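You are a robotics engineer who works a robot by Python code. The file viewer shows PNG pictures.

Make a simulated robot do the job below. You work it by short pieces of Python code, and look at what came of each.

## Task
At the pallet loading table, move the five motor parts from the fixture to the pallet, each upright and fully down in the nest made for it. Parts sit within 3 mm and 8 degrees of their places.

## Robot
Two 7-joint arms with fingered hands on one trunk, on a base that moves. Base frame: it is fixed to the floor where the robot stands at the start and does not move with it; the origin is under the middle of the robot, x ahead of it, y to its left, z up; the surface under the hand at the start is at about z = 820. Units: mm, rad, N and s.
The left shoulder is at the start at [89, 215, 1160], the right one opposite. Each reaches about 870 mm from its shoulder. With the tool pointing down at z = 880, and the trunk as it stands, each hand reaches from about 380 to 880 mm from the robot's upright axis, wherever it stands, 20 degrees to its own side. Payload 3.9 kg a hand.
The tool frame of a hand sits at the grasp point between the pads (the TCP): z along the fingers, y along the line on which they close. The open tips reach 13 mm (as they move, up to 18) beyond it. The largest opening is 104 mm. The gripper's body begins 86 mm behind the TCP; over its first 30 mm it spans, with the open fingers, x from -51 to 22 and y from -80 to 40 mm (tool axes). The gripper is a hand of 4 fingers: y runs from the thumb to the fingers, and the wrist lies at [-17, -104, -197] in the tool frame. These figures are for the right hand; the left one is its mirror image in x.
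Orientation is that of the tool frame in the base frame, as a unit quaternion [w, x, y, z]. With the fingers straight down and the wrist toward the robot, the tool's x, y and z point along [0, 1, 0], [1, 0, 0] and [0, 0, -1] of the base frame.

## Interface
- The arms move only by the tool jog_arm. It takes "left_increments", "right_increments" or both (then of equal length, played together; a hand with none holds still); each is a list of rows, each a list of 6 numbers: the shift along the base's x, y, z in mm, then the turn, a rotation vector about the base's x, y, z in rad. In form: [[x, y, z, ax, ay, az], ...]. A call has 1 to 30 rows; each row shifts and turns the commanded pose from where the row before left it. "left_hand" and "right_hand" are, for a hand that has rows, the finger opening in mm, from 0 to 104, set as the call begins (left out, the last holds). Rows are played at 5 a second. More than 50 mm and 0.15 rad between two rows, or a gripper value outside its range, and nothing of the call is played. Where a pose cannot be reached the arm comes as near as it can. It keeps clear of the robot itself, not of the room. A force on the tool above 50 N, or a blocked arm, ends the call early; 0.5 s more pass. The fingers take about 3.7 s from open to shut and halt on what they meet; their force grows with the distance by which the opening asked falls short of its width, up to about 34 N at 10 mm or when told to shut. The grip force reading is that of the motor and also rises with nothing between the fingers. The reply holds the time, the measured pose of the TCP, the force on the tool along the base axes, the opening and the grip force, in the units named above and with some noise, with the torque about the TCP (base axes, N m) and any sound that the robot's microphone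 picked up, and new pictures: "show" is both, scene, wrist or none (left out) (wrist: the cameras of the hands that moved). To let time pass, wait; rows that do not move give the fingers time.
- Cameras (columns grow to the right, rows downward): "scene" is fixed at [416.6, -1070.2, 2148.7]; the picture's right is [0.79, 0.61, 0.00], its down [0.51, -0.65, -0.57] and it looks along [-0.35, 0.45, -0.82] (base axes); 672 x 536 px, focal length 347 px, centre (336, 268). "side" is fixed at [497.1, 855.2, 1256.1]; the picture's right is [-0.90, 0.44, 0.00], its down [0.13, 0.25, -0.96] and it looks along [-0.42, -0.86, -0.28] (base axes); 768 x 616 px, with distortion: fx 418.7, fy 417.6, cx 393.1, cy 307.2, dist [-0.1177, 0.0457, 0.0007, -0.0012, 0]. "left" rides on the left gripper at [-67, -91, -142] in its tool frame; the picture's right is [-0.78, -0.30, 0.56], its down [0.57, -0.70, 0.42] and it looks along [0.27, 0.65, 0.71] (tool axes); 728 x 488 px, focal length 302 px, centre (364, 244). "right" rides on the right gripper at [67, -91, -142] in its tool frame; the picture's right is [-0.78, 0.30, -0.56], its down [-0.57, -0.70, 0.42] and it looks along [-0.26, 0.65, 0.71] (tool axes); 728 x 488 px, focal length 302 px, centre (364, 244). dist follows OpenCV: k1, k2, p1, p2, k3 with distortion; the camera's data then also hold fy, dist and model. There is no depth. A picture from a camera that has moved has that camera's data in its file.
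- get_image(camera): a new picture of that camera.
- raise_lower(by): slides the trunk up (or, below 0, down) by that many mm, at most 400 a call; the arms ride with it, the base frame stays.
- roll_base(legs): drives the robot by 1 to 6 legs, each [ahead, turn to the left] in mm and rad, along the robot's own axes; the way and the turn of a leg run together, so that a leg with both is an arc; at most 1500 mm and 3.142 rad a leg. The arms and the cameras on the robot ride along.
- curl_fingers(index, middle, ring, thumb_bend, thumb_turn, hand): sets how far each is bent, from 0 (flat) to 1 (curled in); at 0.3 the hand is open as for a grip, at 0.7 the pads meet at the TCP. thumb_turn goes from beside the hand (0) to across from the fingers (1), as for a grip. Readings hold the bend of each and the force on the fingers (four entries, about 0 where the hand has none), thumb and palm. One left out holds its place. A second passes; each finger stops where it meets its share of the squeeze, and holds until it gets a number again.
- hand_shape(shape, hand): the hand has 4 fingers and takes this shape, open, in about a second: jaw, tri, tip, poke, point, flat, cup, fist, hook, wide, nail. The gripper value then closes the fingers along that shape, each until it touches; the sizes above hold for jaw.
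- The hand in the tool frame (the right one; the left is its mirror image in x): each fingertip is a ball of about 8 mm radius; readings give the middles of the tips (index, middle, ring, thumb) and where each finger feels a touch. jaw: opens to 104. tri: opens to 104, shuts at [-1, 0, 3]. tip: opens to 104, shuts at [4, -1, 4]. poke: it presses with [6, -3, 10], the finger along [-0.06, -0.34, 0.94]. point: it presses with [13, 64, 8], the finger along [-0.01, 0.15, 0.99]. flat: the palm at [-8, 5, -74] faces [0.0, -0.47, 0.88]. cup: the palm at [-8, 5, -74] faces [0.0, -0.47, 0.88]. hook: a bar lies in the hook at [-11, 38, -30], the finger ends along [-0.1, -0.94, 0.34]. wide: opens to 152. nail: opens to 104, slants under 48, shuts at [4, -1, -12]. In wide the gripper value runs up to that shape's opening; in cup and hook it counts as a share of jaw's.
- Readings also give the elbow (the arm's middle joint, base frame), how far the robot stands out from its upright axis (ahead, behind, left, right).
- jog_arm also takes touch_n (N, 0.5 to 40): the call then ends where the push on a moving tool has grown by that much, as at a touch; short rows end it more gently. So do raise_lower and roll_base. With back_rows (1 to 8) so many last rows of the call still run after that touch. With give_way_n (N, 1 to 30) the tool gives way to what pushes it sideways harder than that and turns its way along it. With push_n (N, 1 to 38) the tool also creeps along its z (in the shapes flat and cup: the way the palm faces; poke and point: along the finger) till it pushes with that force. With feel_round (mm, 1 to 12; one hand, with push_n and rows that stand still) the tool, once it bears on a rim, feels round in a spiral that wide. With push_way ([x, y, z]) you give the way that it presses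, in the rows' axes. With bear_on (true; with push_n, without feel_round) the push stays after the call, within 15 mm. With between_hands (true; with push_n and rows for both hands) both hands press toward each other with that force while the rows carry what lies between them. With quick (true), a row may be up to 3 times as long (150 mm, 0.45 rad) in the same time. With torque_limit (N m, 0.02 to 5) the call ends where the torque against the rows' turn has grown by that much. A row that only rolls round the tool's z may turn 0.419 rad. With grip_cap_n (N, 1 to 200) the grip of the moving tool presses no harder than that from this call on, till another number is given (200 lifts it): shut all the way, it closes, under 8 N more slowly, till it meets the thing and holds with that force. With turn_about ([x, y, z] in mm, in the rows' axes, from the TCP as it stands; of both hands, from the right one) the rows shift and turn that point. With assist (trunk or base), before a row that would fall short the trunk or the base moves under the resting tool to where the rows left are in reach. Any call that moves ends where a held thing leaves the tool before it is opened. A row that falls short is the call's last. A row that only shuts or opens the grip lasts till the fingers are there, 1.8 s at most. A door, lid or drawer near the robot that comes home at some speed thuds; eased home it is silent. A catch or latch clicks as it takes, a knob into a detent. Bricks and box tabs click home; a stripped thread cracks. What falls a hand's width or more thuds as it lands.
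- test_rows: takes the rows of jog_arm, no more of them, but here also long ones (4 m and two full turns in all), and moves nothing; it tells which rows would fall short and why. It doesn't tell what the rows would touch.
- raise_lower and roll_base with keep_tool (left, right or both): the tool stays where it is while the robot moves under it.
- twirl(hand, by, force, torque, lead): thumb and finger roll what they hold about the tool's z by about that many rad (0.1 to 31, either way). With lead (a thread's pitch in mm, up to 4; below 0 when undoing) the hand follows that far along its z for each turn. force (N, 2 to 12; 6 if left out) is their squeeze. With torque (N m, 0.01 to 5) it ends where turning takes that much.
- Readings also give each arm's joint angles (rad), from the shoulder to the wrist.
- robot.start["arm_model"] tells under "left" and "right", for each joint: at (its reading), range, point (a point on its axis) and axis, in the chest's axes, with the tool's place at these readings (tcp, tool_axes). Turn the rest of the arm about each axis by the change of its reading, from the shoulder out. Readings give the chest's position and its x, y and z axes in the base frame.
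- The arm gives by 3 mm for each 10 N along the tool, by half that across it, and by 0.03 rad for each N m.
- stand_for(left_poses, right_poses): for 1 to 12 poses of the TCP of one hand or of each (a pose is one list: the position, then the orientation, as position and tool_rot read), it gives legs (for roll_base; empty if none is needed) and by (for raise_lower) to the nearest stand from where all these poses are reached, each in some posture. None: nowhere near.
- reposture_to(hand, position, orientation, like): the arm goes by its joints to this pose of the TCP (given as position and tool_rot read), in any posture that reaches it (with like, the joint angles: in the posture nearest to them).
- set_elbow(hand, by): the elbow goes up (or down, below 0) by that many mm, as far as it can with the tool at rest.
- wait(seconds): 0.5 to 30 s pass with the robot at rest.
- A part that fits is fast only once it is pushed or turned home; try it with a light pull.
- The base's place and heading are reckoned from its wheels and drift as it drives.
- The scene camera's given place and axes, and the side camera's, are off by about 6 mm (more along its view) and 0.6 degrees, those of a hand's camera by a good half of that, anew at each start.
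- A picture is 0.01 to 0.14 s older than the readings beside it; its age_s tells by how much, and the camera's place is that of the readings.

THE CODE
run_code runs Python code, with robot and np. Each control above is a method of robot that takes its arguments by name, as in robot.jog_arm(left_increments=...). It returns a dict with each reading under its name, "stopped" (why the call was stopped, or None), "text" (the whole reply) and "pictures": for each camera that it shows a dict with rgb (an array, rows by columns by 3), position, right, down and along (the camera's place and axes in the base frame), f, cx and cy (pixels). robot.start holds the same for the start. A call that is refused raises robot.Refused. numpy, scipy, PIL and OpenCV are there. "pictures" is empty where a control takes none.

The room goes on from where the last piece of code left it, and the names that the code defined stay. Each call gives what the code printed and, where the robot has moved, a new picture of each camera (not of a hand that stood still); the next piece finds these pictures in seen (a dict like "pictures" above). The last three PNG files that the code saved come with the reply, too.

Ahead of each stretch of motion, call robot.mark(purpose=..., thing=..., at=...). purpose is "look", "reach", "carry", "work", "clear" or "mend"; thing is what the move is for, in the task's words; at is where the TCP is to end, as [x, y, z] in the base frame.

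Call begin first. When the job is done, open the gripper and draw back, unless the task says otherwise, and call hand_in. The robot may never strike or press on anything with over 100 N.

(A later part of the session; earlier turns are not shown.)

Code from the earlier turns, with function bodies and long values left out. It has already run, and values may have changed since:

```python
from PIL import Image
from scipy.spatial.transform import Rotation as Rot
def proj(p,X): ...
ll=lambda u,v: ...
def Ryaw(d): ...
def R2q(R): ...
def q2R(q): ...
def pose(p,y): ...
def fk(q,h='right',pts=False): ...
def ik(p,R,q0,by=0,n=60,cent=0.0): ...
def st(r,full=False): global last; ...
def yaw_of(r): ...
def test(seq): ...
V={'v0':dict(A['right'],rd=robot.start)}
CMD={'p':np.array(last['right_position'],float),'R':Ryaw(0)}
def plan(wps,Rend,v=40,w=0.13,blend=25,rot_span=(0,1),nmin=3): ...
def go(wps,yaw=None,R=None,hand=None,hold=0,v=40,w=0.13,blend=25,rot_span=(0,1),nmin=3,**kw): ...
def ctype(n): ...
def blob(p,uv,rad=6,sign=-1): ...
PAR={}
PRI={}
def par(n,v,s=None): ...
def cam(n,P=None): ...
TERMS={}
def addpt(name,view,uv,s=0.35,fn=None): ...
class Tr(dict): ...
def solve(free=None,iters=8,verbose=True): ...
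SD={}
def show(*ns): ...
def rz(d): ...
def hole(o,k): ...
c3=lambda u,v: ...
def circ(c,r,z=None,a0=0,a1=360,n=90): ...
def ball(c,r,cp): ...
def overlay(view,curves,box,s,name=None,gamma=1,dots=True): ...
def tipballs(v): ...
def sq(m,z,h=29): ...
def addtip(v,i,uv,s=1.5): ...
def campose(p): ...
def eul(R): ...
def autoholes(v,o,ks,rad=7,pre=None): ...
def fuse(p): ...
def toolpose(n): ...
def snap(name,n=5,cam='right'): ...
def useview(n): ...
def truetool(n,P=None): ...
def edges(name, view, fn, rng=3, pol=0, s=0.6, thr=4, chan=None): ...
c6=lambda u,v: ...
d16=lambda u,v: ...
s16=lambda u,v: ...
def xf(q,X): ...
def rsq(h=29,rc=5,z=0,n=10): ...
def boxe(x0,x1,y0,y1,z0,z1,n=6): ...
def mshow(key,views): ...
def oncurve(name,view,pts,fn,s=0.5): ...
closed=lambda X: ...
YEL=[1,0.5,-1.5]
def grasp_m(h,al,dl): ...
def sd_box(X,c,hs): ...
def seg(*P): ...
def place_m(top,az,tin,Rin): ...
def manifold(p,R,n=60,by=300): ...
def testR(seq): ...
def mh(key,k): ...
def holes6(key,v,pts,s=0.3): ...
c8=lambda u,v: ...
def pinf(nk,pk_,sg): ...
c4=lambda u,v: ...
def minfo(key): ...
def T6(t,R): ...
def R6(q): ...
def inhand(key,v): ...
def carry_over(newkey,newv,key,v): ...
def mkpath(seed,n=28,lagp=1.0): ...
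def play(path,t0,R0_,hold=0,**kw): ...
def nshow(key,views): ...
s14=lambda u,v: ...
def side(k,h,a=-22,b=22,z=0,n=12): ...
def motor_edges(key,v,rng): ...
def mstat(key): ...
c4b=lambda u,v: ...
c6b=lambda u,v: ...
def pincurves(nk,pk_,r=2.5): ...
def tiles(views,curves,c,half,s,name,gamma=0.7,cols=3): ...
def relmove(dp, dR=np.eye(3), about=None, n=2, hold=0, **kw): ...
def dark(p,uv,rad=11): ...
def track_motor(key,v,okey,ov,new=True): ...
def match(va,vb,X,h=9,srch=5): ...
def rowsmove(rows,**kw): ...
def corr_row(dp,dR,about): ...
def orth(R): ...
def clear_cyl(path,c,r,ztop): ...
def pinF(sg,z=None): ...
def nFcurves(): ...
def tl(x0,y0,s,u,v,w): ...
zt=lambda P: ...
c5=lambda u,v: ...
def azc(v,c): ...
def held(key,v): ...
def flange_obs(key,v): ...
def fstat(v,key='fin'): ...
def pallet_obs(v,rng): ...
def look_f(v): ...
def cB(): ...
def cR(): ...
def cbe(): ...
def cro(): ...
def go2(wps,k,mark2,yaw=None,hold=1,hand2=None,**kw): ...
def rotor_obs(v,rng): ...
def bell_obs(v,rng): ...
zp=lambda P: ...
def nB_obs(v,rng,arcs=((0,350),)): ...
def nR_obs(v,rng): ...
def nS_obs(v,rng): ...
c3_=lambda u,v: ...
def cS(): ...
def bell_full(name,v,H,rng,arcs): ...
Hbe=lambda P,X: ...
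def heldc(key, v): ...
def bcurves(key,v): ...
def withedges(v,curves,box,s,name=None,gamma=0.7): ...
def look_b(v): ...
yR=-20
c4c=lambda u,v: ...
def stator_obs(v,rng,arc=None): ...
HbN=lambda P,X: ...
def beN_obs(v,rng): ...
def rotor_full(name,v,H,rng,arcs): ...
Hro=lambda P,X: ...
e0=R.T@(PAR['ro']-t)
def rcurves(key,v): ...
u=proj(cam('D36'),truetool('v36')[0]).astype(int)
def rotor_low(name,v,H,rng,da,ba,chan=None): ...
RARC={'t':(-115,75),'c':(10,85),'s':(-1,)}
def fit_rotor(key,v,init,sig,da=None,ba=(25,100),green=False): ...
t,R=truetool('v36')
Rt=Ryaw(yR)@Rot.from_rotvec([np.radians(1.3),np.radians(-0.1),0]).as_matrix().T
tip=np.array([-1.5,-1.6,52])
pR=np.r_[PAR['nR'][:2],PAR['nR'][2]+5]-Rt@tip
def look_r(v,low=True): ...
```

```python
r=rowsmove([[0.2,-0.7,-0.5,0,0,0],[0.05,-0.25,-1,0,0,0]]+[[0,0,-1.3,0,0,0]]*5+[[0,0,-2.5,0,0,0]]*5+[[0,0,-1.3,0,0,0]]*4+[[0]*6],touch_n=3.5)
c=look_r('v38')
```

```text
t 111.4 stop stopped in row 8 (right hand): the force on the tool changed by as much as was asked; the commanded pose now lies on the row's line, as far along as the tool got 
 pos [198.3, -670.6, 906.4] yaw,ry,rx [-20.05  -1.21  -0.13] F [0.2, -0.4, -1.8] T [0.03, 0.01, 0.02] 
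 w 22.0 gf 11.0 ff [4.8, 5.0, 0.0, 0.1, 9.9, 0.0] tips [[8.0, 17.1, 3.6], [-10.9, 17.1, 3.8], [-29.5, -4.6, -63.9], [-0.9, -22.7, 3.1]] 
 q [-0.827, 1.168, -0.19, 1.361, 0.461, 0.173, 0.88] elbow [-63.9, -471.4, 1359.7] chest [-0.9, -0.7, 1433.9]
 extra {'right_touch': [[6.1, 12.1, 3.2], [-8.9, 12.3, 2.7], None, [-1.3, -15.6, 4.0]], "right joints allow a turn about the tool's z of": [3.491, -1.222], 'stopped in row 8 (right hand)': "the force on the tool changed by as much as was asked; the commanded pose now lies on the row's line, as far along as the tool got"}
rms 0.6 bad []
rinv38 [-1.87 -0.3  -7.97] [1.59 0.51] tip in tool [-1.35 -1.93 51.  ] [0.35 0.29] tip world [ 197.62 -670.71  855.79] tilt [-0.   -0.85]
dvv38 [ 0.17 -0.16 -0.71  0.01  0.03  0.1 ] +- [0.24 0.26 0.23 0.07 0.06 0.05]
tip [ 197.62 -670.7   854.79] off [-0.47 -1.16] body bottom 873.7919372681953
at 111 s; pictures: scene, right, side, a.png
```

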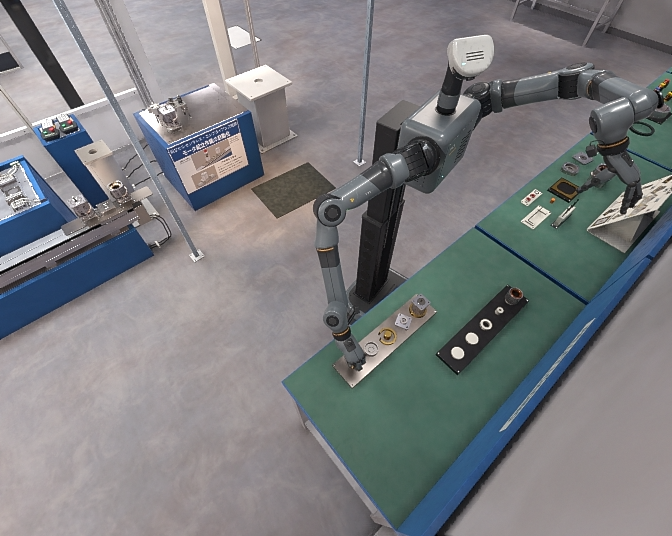

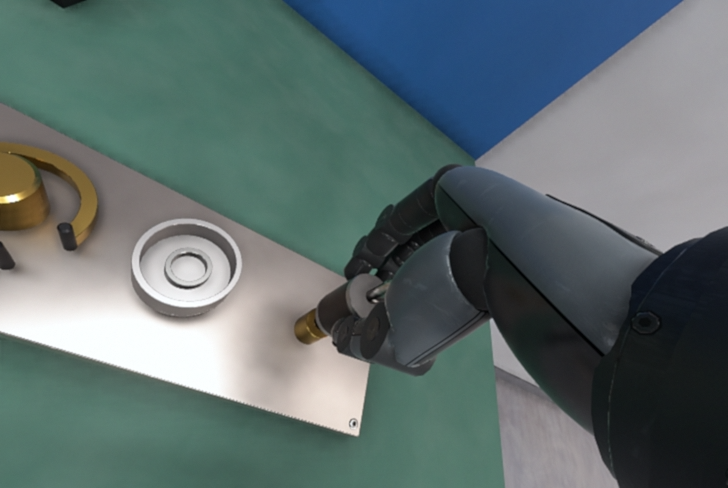

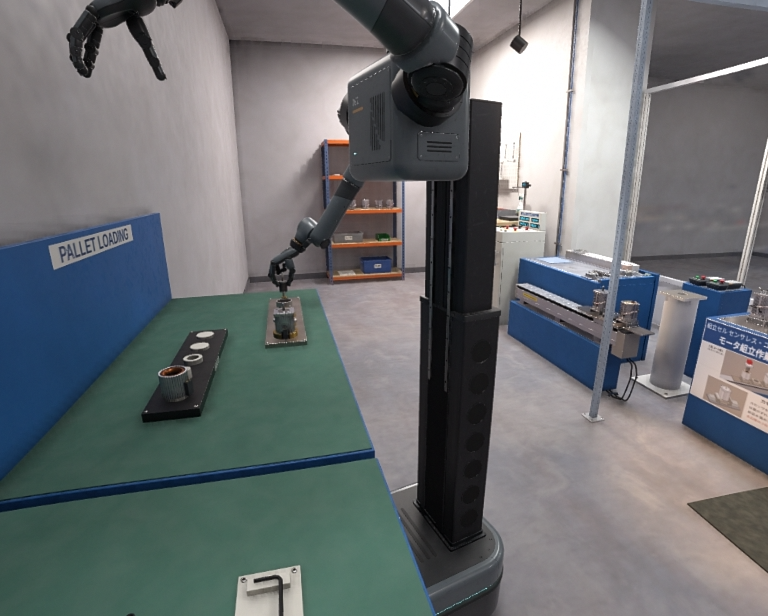

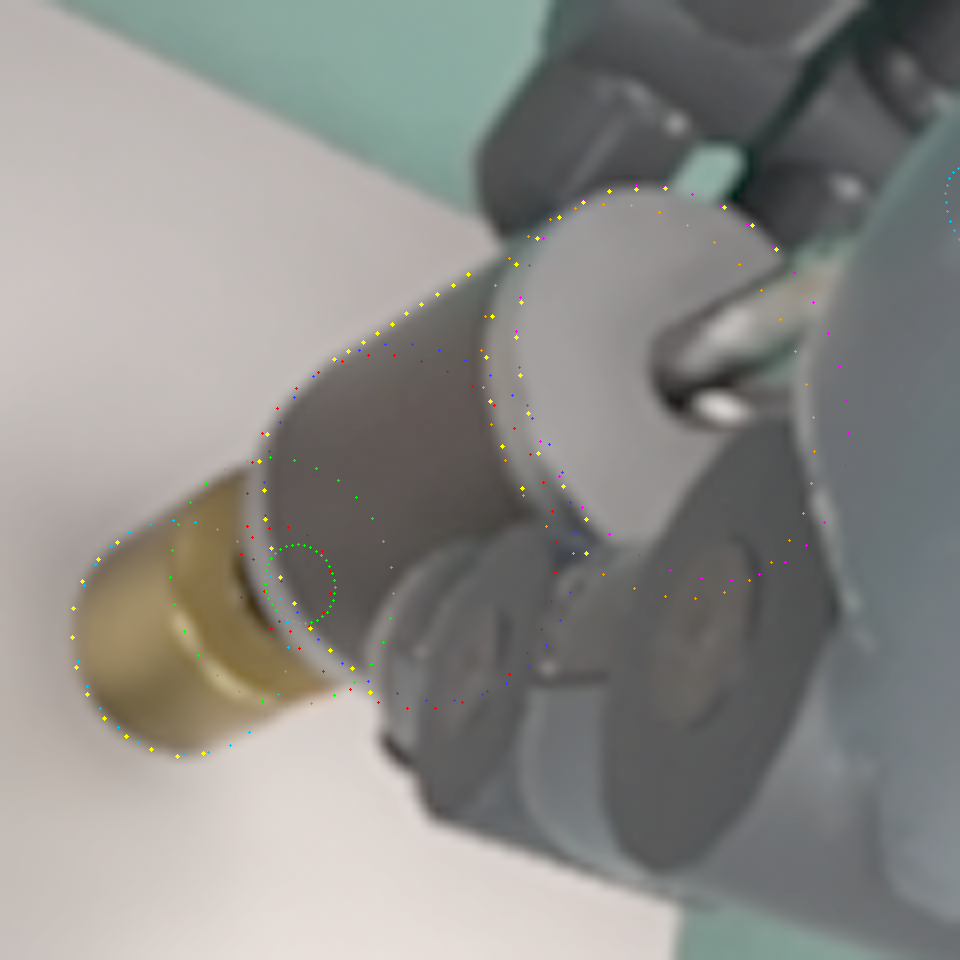

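```python
dR=Rot.from_rotvec([np.radians(-0.6),0,0]).as_matrix()
r=rowsmove([corr_row([0.45,1.1,0],dR,c),[0]*6])
c=look_r('v39')
```

```text
t 112.3 stop None 
 pos [200.3, -668.6, 906.3] yaw,ry,rx [-19.96  -1.16  -0.86] F [-0.2, 0.2, -1.9] T [0.0, 0.05, 0.0] 
 w 21.6 gf 11.0 ff [5.3, 4.9, 0.0, 0.0, 9.8, 0.0] tips [[8.0, 17.1, 3.6], [-10.5, 16.7, 3.7], [-29.5, -4.6, -63.9], [-0.4, -22.0, 3.6]] 
 q [-0.836, 1.15, -0.166, 1.377, 0.449, 0.152, 0.864] elbow [-69.5, -471.1, 1359.1] chest [-0.7, -0.6, 1433.9]
 extra {'right_touch': [[6.1, 11.9, 4.7], [-8.2, 12.0, 2.8], None, [-1.1, -16.2, 2.0]], "right joints allow a turn about the tool's z of": [3.491, -1.222]}
rms 0.54 bad []
rinv39 [-1.57 -0.48 -7.95] [ 0.97 -0.28] tip in tool [-1.86 -1.47 51.04] [0.36 0.29] tip world [ 197.98 -670.37  856.2 ] tilt [-0.21  0.79]
dvv39 [ 0.13 -0.07 -0.98 -0.01  0.02  0.13] +- [0.24 0.26 0.23 0.07 0.06 0.05]
tip [ 197.99 -670.38  855.2 ] off [-0.1  -0.84] body bottom 874.1992523973486
at 112 s; pictures: scene, side, a.png
```

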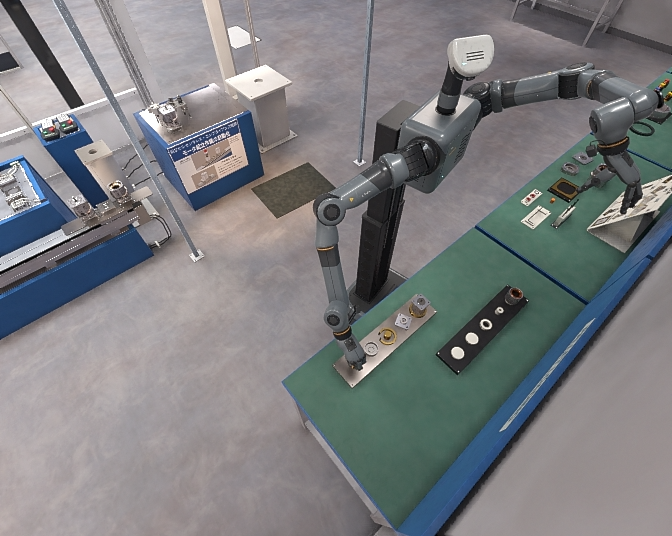

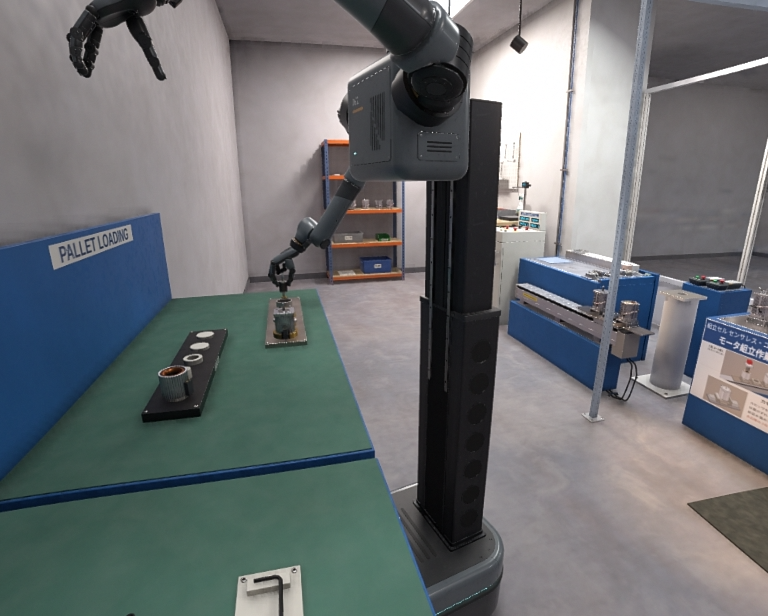

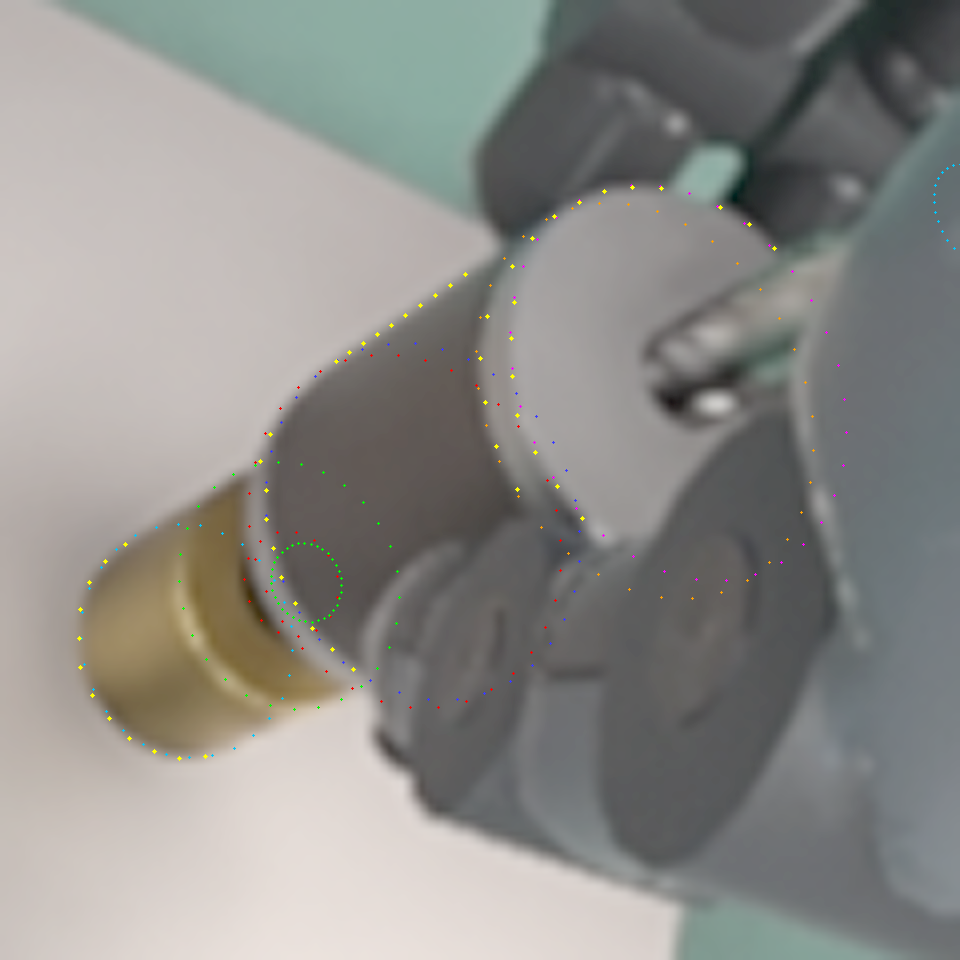

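```python
dR=Rot.from_rotvec([np.radians(0.35),0,0]).as_matrix()
r=rowsmove([[0,0,1.0,0,0,0],corr_row([0.1,0.7,0],dR,c),[0]*6])
c=look_r('v40')
```

```text
t 113.1 stop None 
 pos [200.8, -668.5, 907.9] yaw,ry,rx [-20.05  -1.57  -0.44] F [0.1, 1.1, -2.0] T [0.02, 0.02, 0.02] 
 w 21.6 gf 10.8 ff [5.2, 4.9, 0.0, 0.1, 9.8, 0.1] tips [[8.0, 17.1, 3.6], [-10.5, 16.7, 3.7], [-29.5, -4.6, -63.9], [-0.4, -22.0, 3.6]] 
 q [-0.84, 1.15, -0.166, 1.379, 0.452, 0.161, 0.867] elbow [-69.4, -470.9, 1357.7] chest [-0.9, -0.7, 1434.0]
 extra {'right_touch': [[5.9, 11.7, 4.1], [-9.6, 12.1, 4.6], None, [-1.0, -15.9, 3.3]], "right joints allow a turn about the tool's z of": [3.491, -1.222]}
rms 0.58 bad []
rinv40 [-1.6  -0.49 -7.97] [ 1.06 -0.19] tip in tool [-1.79 -1.58 51.02] [0.35 0.29] tip world [ 198.87 -668.74  856.93] tilt [-0.51  0.25]
dvv40 [-0.25  0.26 -0.94 -0.04  0.01  0.12] +- [0.24 0.26 0.23 0.07 0.06 0.05]
tip [ 198.88 -668.75  855.93] off [0.79 0.79] body bottom 874.928068311062
at 113 s; pictures: scene, side, a.png
```

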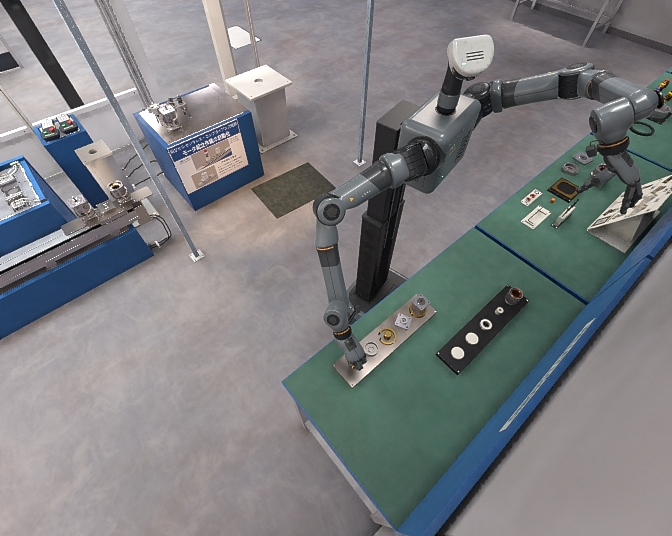

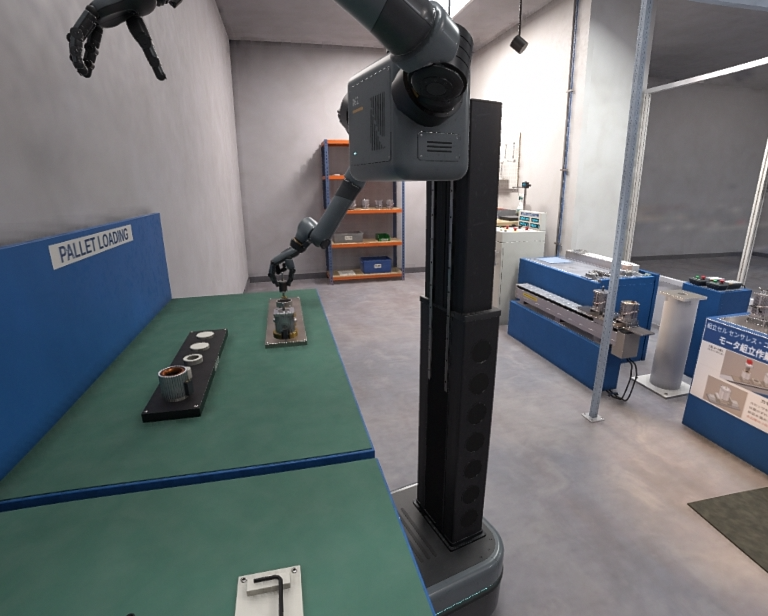

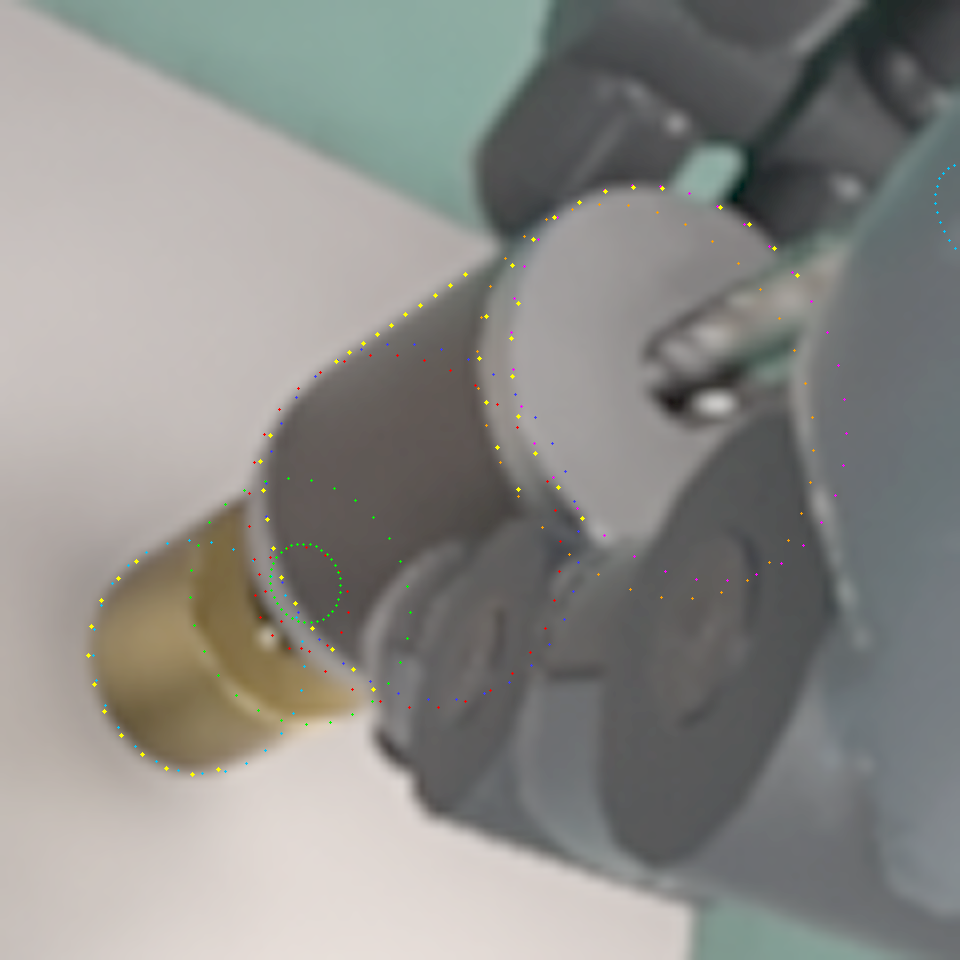

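```python
r=rowsmove([[-0.25,0,-0.6,0,0,0]]+[[0,0,-0.7,0,0,0]]*4+[[0,0,-1.5,0,0,0]]+[[0,0,-2.5,0,0,0]]*5+[[0,0,-1.2,0,0,0]]*4+[[0]*6],touch_n=3.5)
c=look_r('v41')
```

```text
t 116.7 stop stopped in row 15 (right hand): the force on the tool changed by as much as was asked; the commanded pose now lies on the row's line, as far along as the tool got 
 pos [199.1, -668.4, 889.1] yaw,ry,rx [-19.95  -1.5   -0.35] F [-1.4, -0.6, -0.1] T [0.04, 0.02, 0.02] 
 w 21.5 gf 11.2 ff [5.5, 4.4, 0.0, 0.0, 10.1, 0.0] tips [[8.0, 17.1, 3.6], [-10.5, 16.7, 3.7], [-29.5, -4.6, -63.9], [0.7, -22.4, 3.4]] 
 q [-0.766, 1.126, -0.23, 1.309, 0.454, 0.18, 0.852] elbow [-65.7, -467.3, 1342.0] chest [-1.0, -0.4, 1433.9]
 extra {'right_touch': [[6.4, 11.7, 4.1], [-8.8, 12.5, 3.4], None, [0.0, -15.7, 2.4]], "right joints allow a turn about the tool's z of": [3.316, -1.047], 'stopped in row 15 (right hand)': "the force on the tool changed by as much as was asked; the commanded pose now lies on the row's line, as far along as the tool got"}
rms 0.69 bad []
rinv41 [-1.2  -0.4  -7.96] [ 1.9  -0.35] tip in tool [-1.56 -2.36 51.01] [0.35 0.3 ] tip world [ 197.68 -668.83  838.37] tilt [0.35 0.07]
dvv41 [-0.03  0.03 -0.49 -0.01  0.06  0.13] +- [0.22 0.24 0.21 0.07 0.06 0.05]
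tip [ 197.67 -668.83  837.37] off [-0.41  0.71] body bottom 856.3675852060511
at 117 s; pictures: scene, right, side, a.png
```

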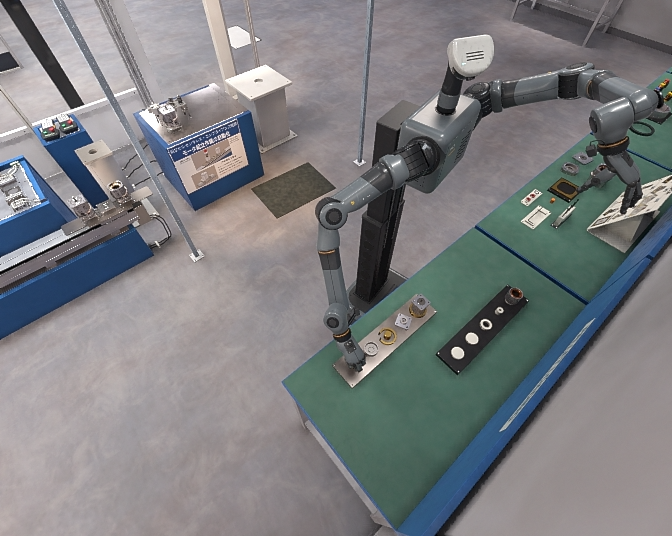

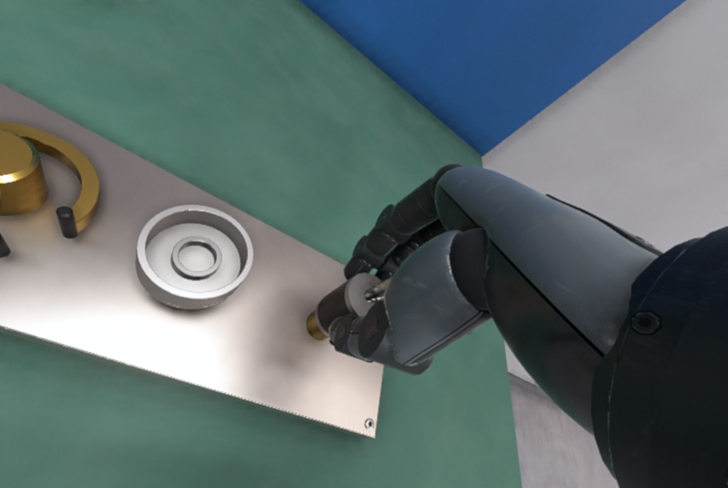

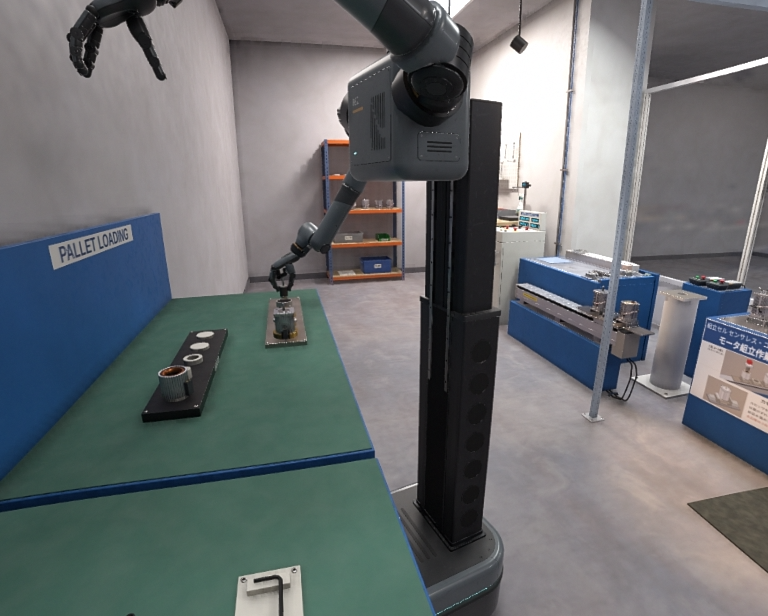

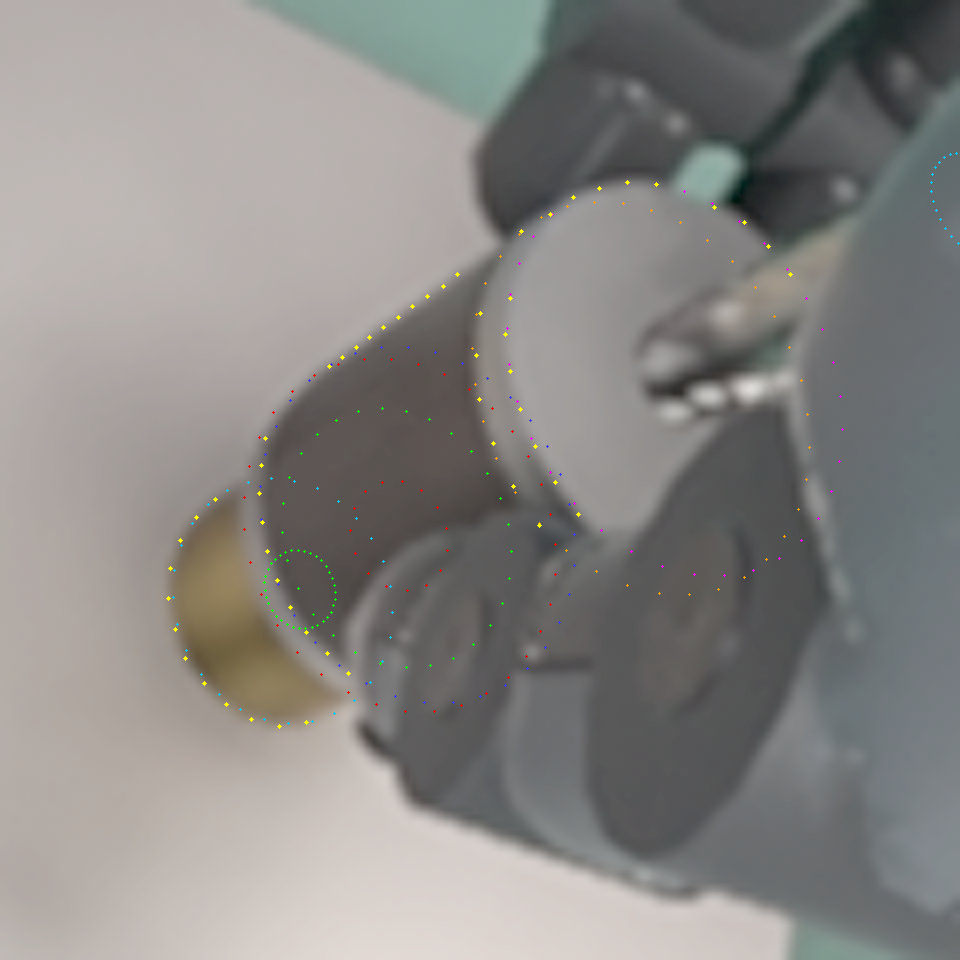

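```python
par('stT',[150,37,9,877,4.5,32.5,879,850],[10,3,1,5,1,2,5,4]) # az, outer r, half width, top z, stud half, stud r, stud z, bottom z
def stp(f): return lambda P:np.r_[P['stt'][:2],0]+rz(P['stT'][0])@np.array(f(P['stT']))
Tf={'oL':lambda T:[T[1],-T[2],T[3]],'oR':lambda T:[T[1],T[2],T[3]],'sL':lambda T:[T[5],-T[4],T[6]],'sR':lambda T:[T[5],T[4],T[6]],'bR':lambda T:[T[1],T[2],T[7]]}
for k,u in {'oL':(131,769),'oR':(243,858),'sL':(182,768),'sR':(237,815),'bR':(232,912)}.items(): addpt('stT'+k,'v32',c4c(*u),0.3 if k[0]=='s' else 0.6,stp(Tf[k]))
addpt('stTsL','L',ll(276,623),0.3,stp(Tf['sL'])); addpt('stTsR','L',ll(307,629),0.3,stp(Tf['sR']))
solve(['stT'])
for v in['v33','v34']:
    for k in('sL','sR'): u=proj(cam(v),stp(Tf[k])(PAR)); b_=blob(V[v],u,7,1); print(v,k,b_-u); addpt('stT'+k,v,b_,0.35,stp(Tf[k]))
solve(['stT']); show('stT','pinS','stt')
def cst():
    T=PAR['stT']; return [circ(PAR['stt'],28),circ(PAR['stt'],PAR['str'][0]),circ(PAR['stt'],28,847.8),boxe(27,T[1],-T[2],T[2],T[7],T[3])@rz(T[0]).T+np.r_[PAR['stt'][:2],0]]
overlay('v33',cst(),(110,165,280,325),6,'a.png',0.6); overlay('v16',cst(),(20,325,125,415),9,'b.png',0.6)
t,R=truetool('v41'); s_=PAR['stt']; nS=PAR['nS']; turn=PAR['pinS'][1]-PAR['stT'][0]; print(turn)
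for y in(-30,-55,-65,-70,-75):
    print(y,end=' '); test([(t+[0,0,70],-20),((s_[0],s_[1],940),y),((s_[0],s_[1],885),y),((s_[0],s_[1],925),y),((380,-420,925),y+turn*0.7),((nS[0],nS[1],915),y+turn),((nS[0],nS[1],872),y+turn),((nS[0],nS[1],950),y+turn)])
```

```text
rms 0.44 bad []
v33 sL [0.13 0.47]
v33 sR [0.18 0.4 ]
v34 sL [0.07 0.62]
v34 sR [0.14 0.83]
rms 0.58 bad []
stT [148.54  34.4    8.83 877.68   4.48  31.43 879.98 847.9 ] +- [0.31 0.26 0.2  1.29 0.07 0.16 0.68 1.8 ]
pinS [ 34.34 223.15  21.36 856.68] +- [0.18 0.28 0.24 0.51]
stt [567.61 -22.99 897.2 ] +- [0.36 0.34 0.43]
74.60442512416802
-30 every row is in reach
-55 every row is in reach
-65 every row is in reach
-70 right hand would fall short: row 6, 7, 8 (row 6: joint 7 at its end (1 is at the shoulder); short by 50.0 mm and 0.14 rad; another posture of the arm reaches the last pose; with assist the robot looks for a place from which the rows are in reach)
-75 right hand would fall short: row 3, 6, 7, 8 (row 3: the arm would meet the robot's body; short by 7.0 mm and 0.0 rad; another posture of the arm reaches the last pose; with assist the robot looks for a place from which the rows are in reach)
at 117 s; pictures: scene, side, a.png, b.png
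```

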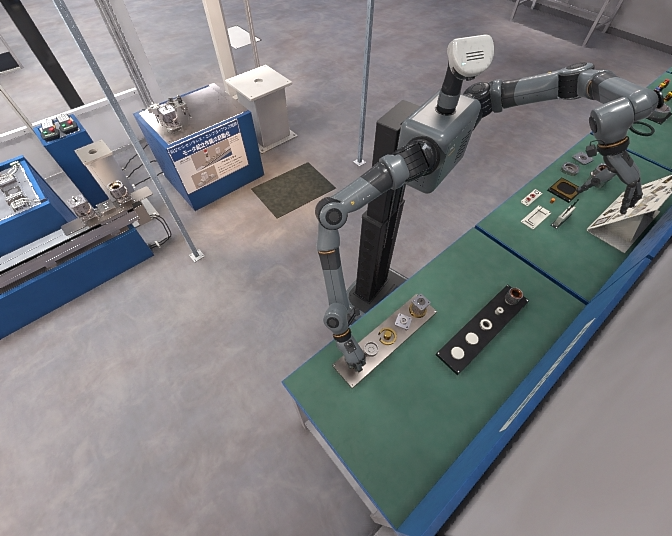

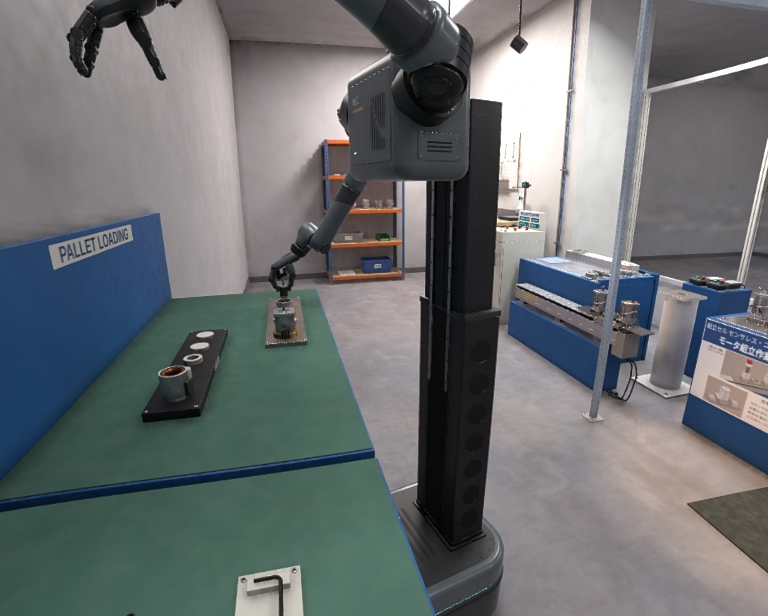

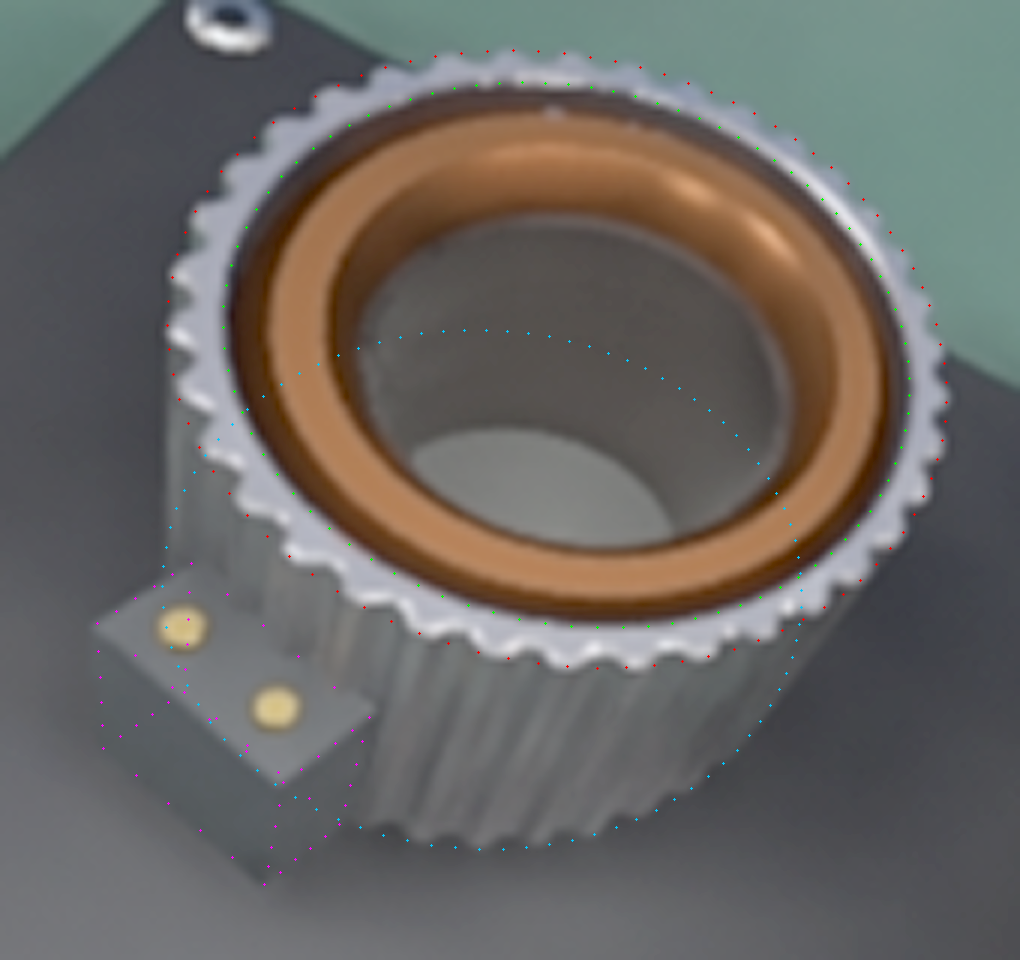

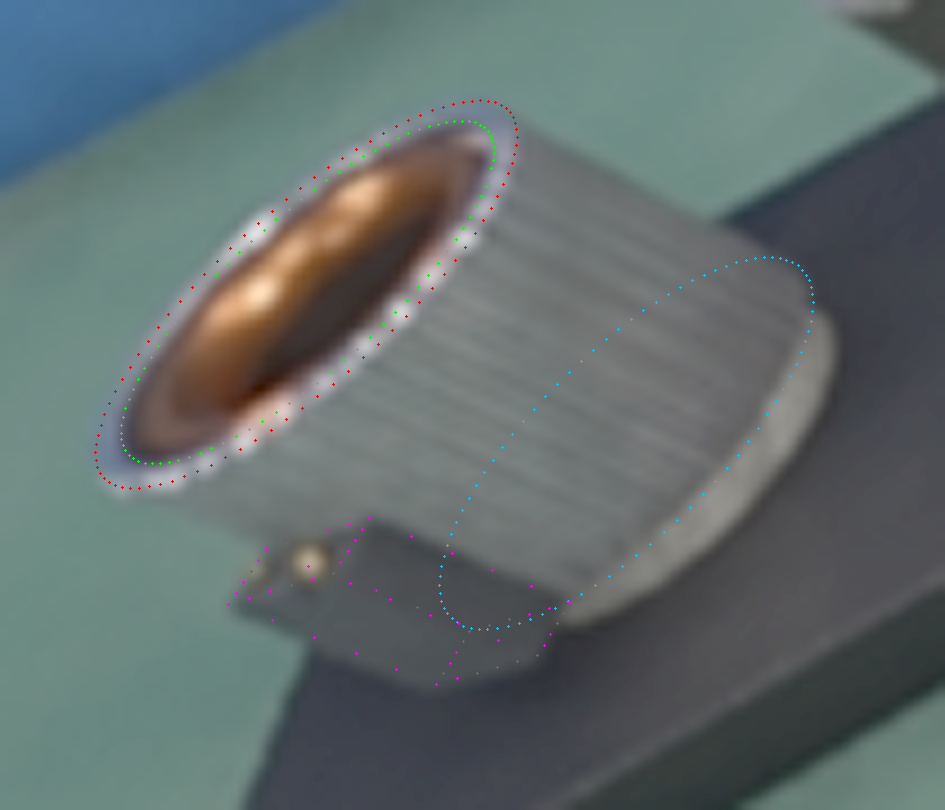

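```python
yS=-63; gS=np.r_[s_[:2],888]+Ryaw(yS)@[0.8,-0.3,0]
robot.mark(purpose='clear',thing='rotor',at=(t+[15,15,70]).round().tolist())
r=rowsmove([[0]*6],right_hand=78)
c=look_r('v42')
CMD['p'],CMD['R']=truetool('v42'); t=CMD['p'].copy()
wps=[t+[0,0,72],(400,-420,975),gS+[-12,-20,62],gS+[0,0,36]]
rows=plan(wps,Ryaw(yS),v=46,blend=22,rot_span=(0.15,0.92)); tr=robot.test_rows(right_increments=rows+[[0,0,-38,0,0,0]])['text']; print(len(rows),tr)
if tr.startswith('every row'):
    r=go2(wps,5,dict(purpose='reach',thing='stator',at=gS.round().tolist()),yaw=yS,v=46,blend=22,rot_span=(0.15,0.92))
    snap('v43'); useview('v43'); print(list(V)[-2:])
    overlay('v43',cst(),(240,220,420,420),5,'b.png',0.6); Image.fromarray(V[list(V)[-2]]['rgb']).save('c.png')
```

```text
t 118.2 stop None 
 pos [200.9, -668.5, 889.8] yaw,ry,rx [-19.96  -1.54  -0.6 ] F [-0.3, 0.5, -0.7] T [0.03, -0.01, 0.0] 
 w 78.7 gf 0.0 ff [0.0, 0.1, 0.0, 0.0, 0.0, 0.0] tips [[10.9, 46.9, 4.2], [-11.3, 47.1, 3.9], [-30.3, -7.1, -54.9], [0.2, -48.1, 3.5]] 
 q [-0.764, 1.122, -0.229, 1.309, 0.452, 0.178, 0.85] elbow [-62.3, -467.8, 1339.1] chest [-0.9, -0.2, 1434.0]
 extra {'right_mean force': [-0.29, -0.11, -0.22], "right joints allow a turn about the tool's z of": [3.316, -1.047]}
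rms 0.65 bad []
rinv42 [-2.86 -0.95 -7.99] [1.85 0.83] tip in tool [-2.   -2.86 50.97] [0.34 0.3 ] tip world [ 197.99 -668.65  838.45] tilt [-0.14 -0.91]
dvv42 [-0.92  0.08 -0.46 -0.04 -0.01  0.18] +- [0.22 0.24 0.2  0.07 0.06 0.04]
tip [ 197.99 -668.64  837.45] off [-0.1  0.9] body bottom 856.4480380651607
23 every row is in reach
right fingertips at the last pose, as now bent (base frame): [[599.0, -59.0, 880.0], [580.0, -70.0, 880.0], [538.0, -31.0, 940.0], [546.0, 20.0, 882.0]]
t 120.3 stop None 
 pos [237.3, -619.1, 963.4] yaw,ry,rx [-20.47  -1.51  -0.77] F [0.1, 0.1, 0.3] T [0.02, 0.0, -0.03] 
 w 78.7 gf 0.0 ff [0.0, 0.0, 0.0, 0.1, 0.0, 0.0] tips [[10.9, 46.9, 4.2], [-11.3, 47.1, 3.9], [-30.0, -7.4, -52.9], [0.2, -48.1, 3.5]] 
 q [-1.03, 1.134, 0.077, 1.714, 0.389, -0.077, 0.909] elbow [-97.2, -463.5, 1389.0] chest [0.4, -0.1, 1433.8]
 extra {"right joints allow a turn about the tool's z of": [4.014, -5.411]}
t 124.6 stop None 
 pos [567.6, -23.0, 922.6] yaw,ry,rx [-62.82   0.11  -0.03] F [-0.7, 0.3, 0.2] T [0.01, 0.01, 0.01] 
 w 78.7 gf 0.1 ff [0.1, 0.0, 0.0, 0.0, 0.0, 0.1] tips [[10.9, 46.9, 4.2], [-11.3, 47.1, 3.9], [-30.0, -7.4, -52.9], [0.2, -48.1, 3.5]] 
 q [0.654, -0.059, -0.979, 0.859, -0.033, -1.588, 2.107] elbow [254.3, -162.2, 1211.7] chest [0.4, -0.5, 1434.0]
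 extra {"right joints allow a turn about the tool's z of": [0.175, -2.094]}
['w65', 'v43']
at 125 s; pictures: scene, right, side, a.png, b.png, c.png
```

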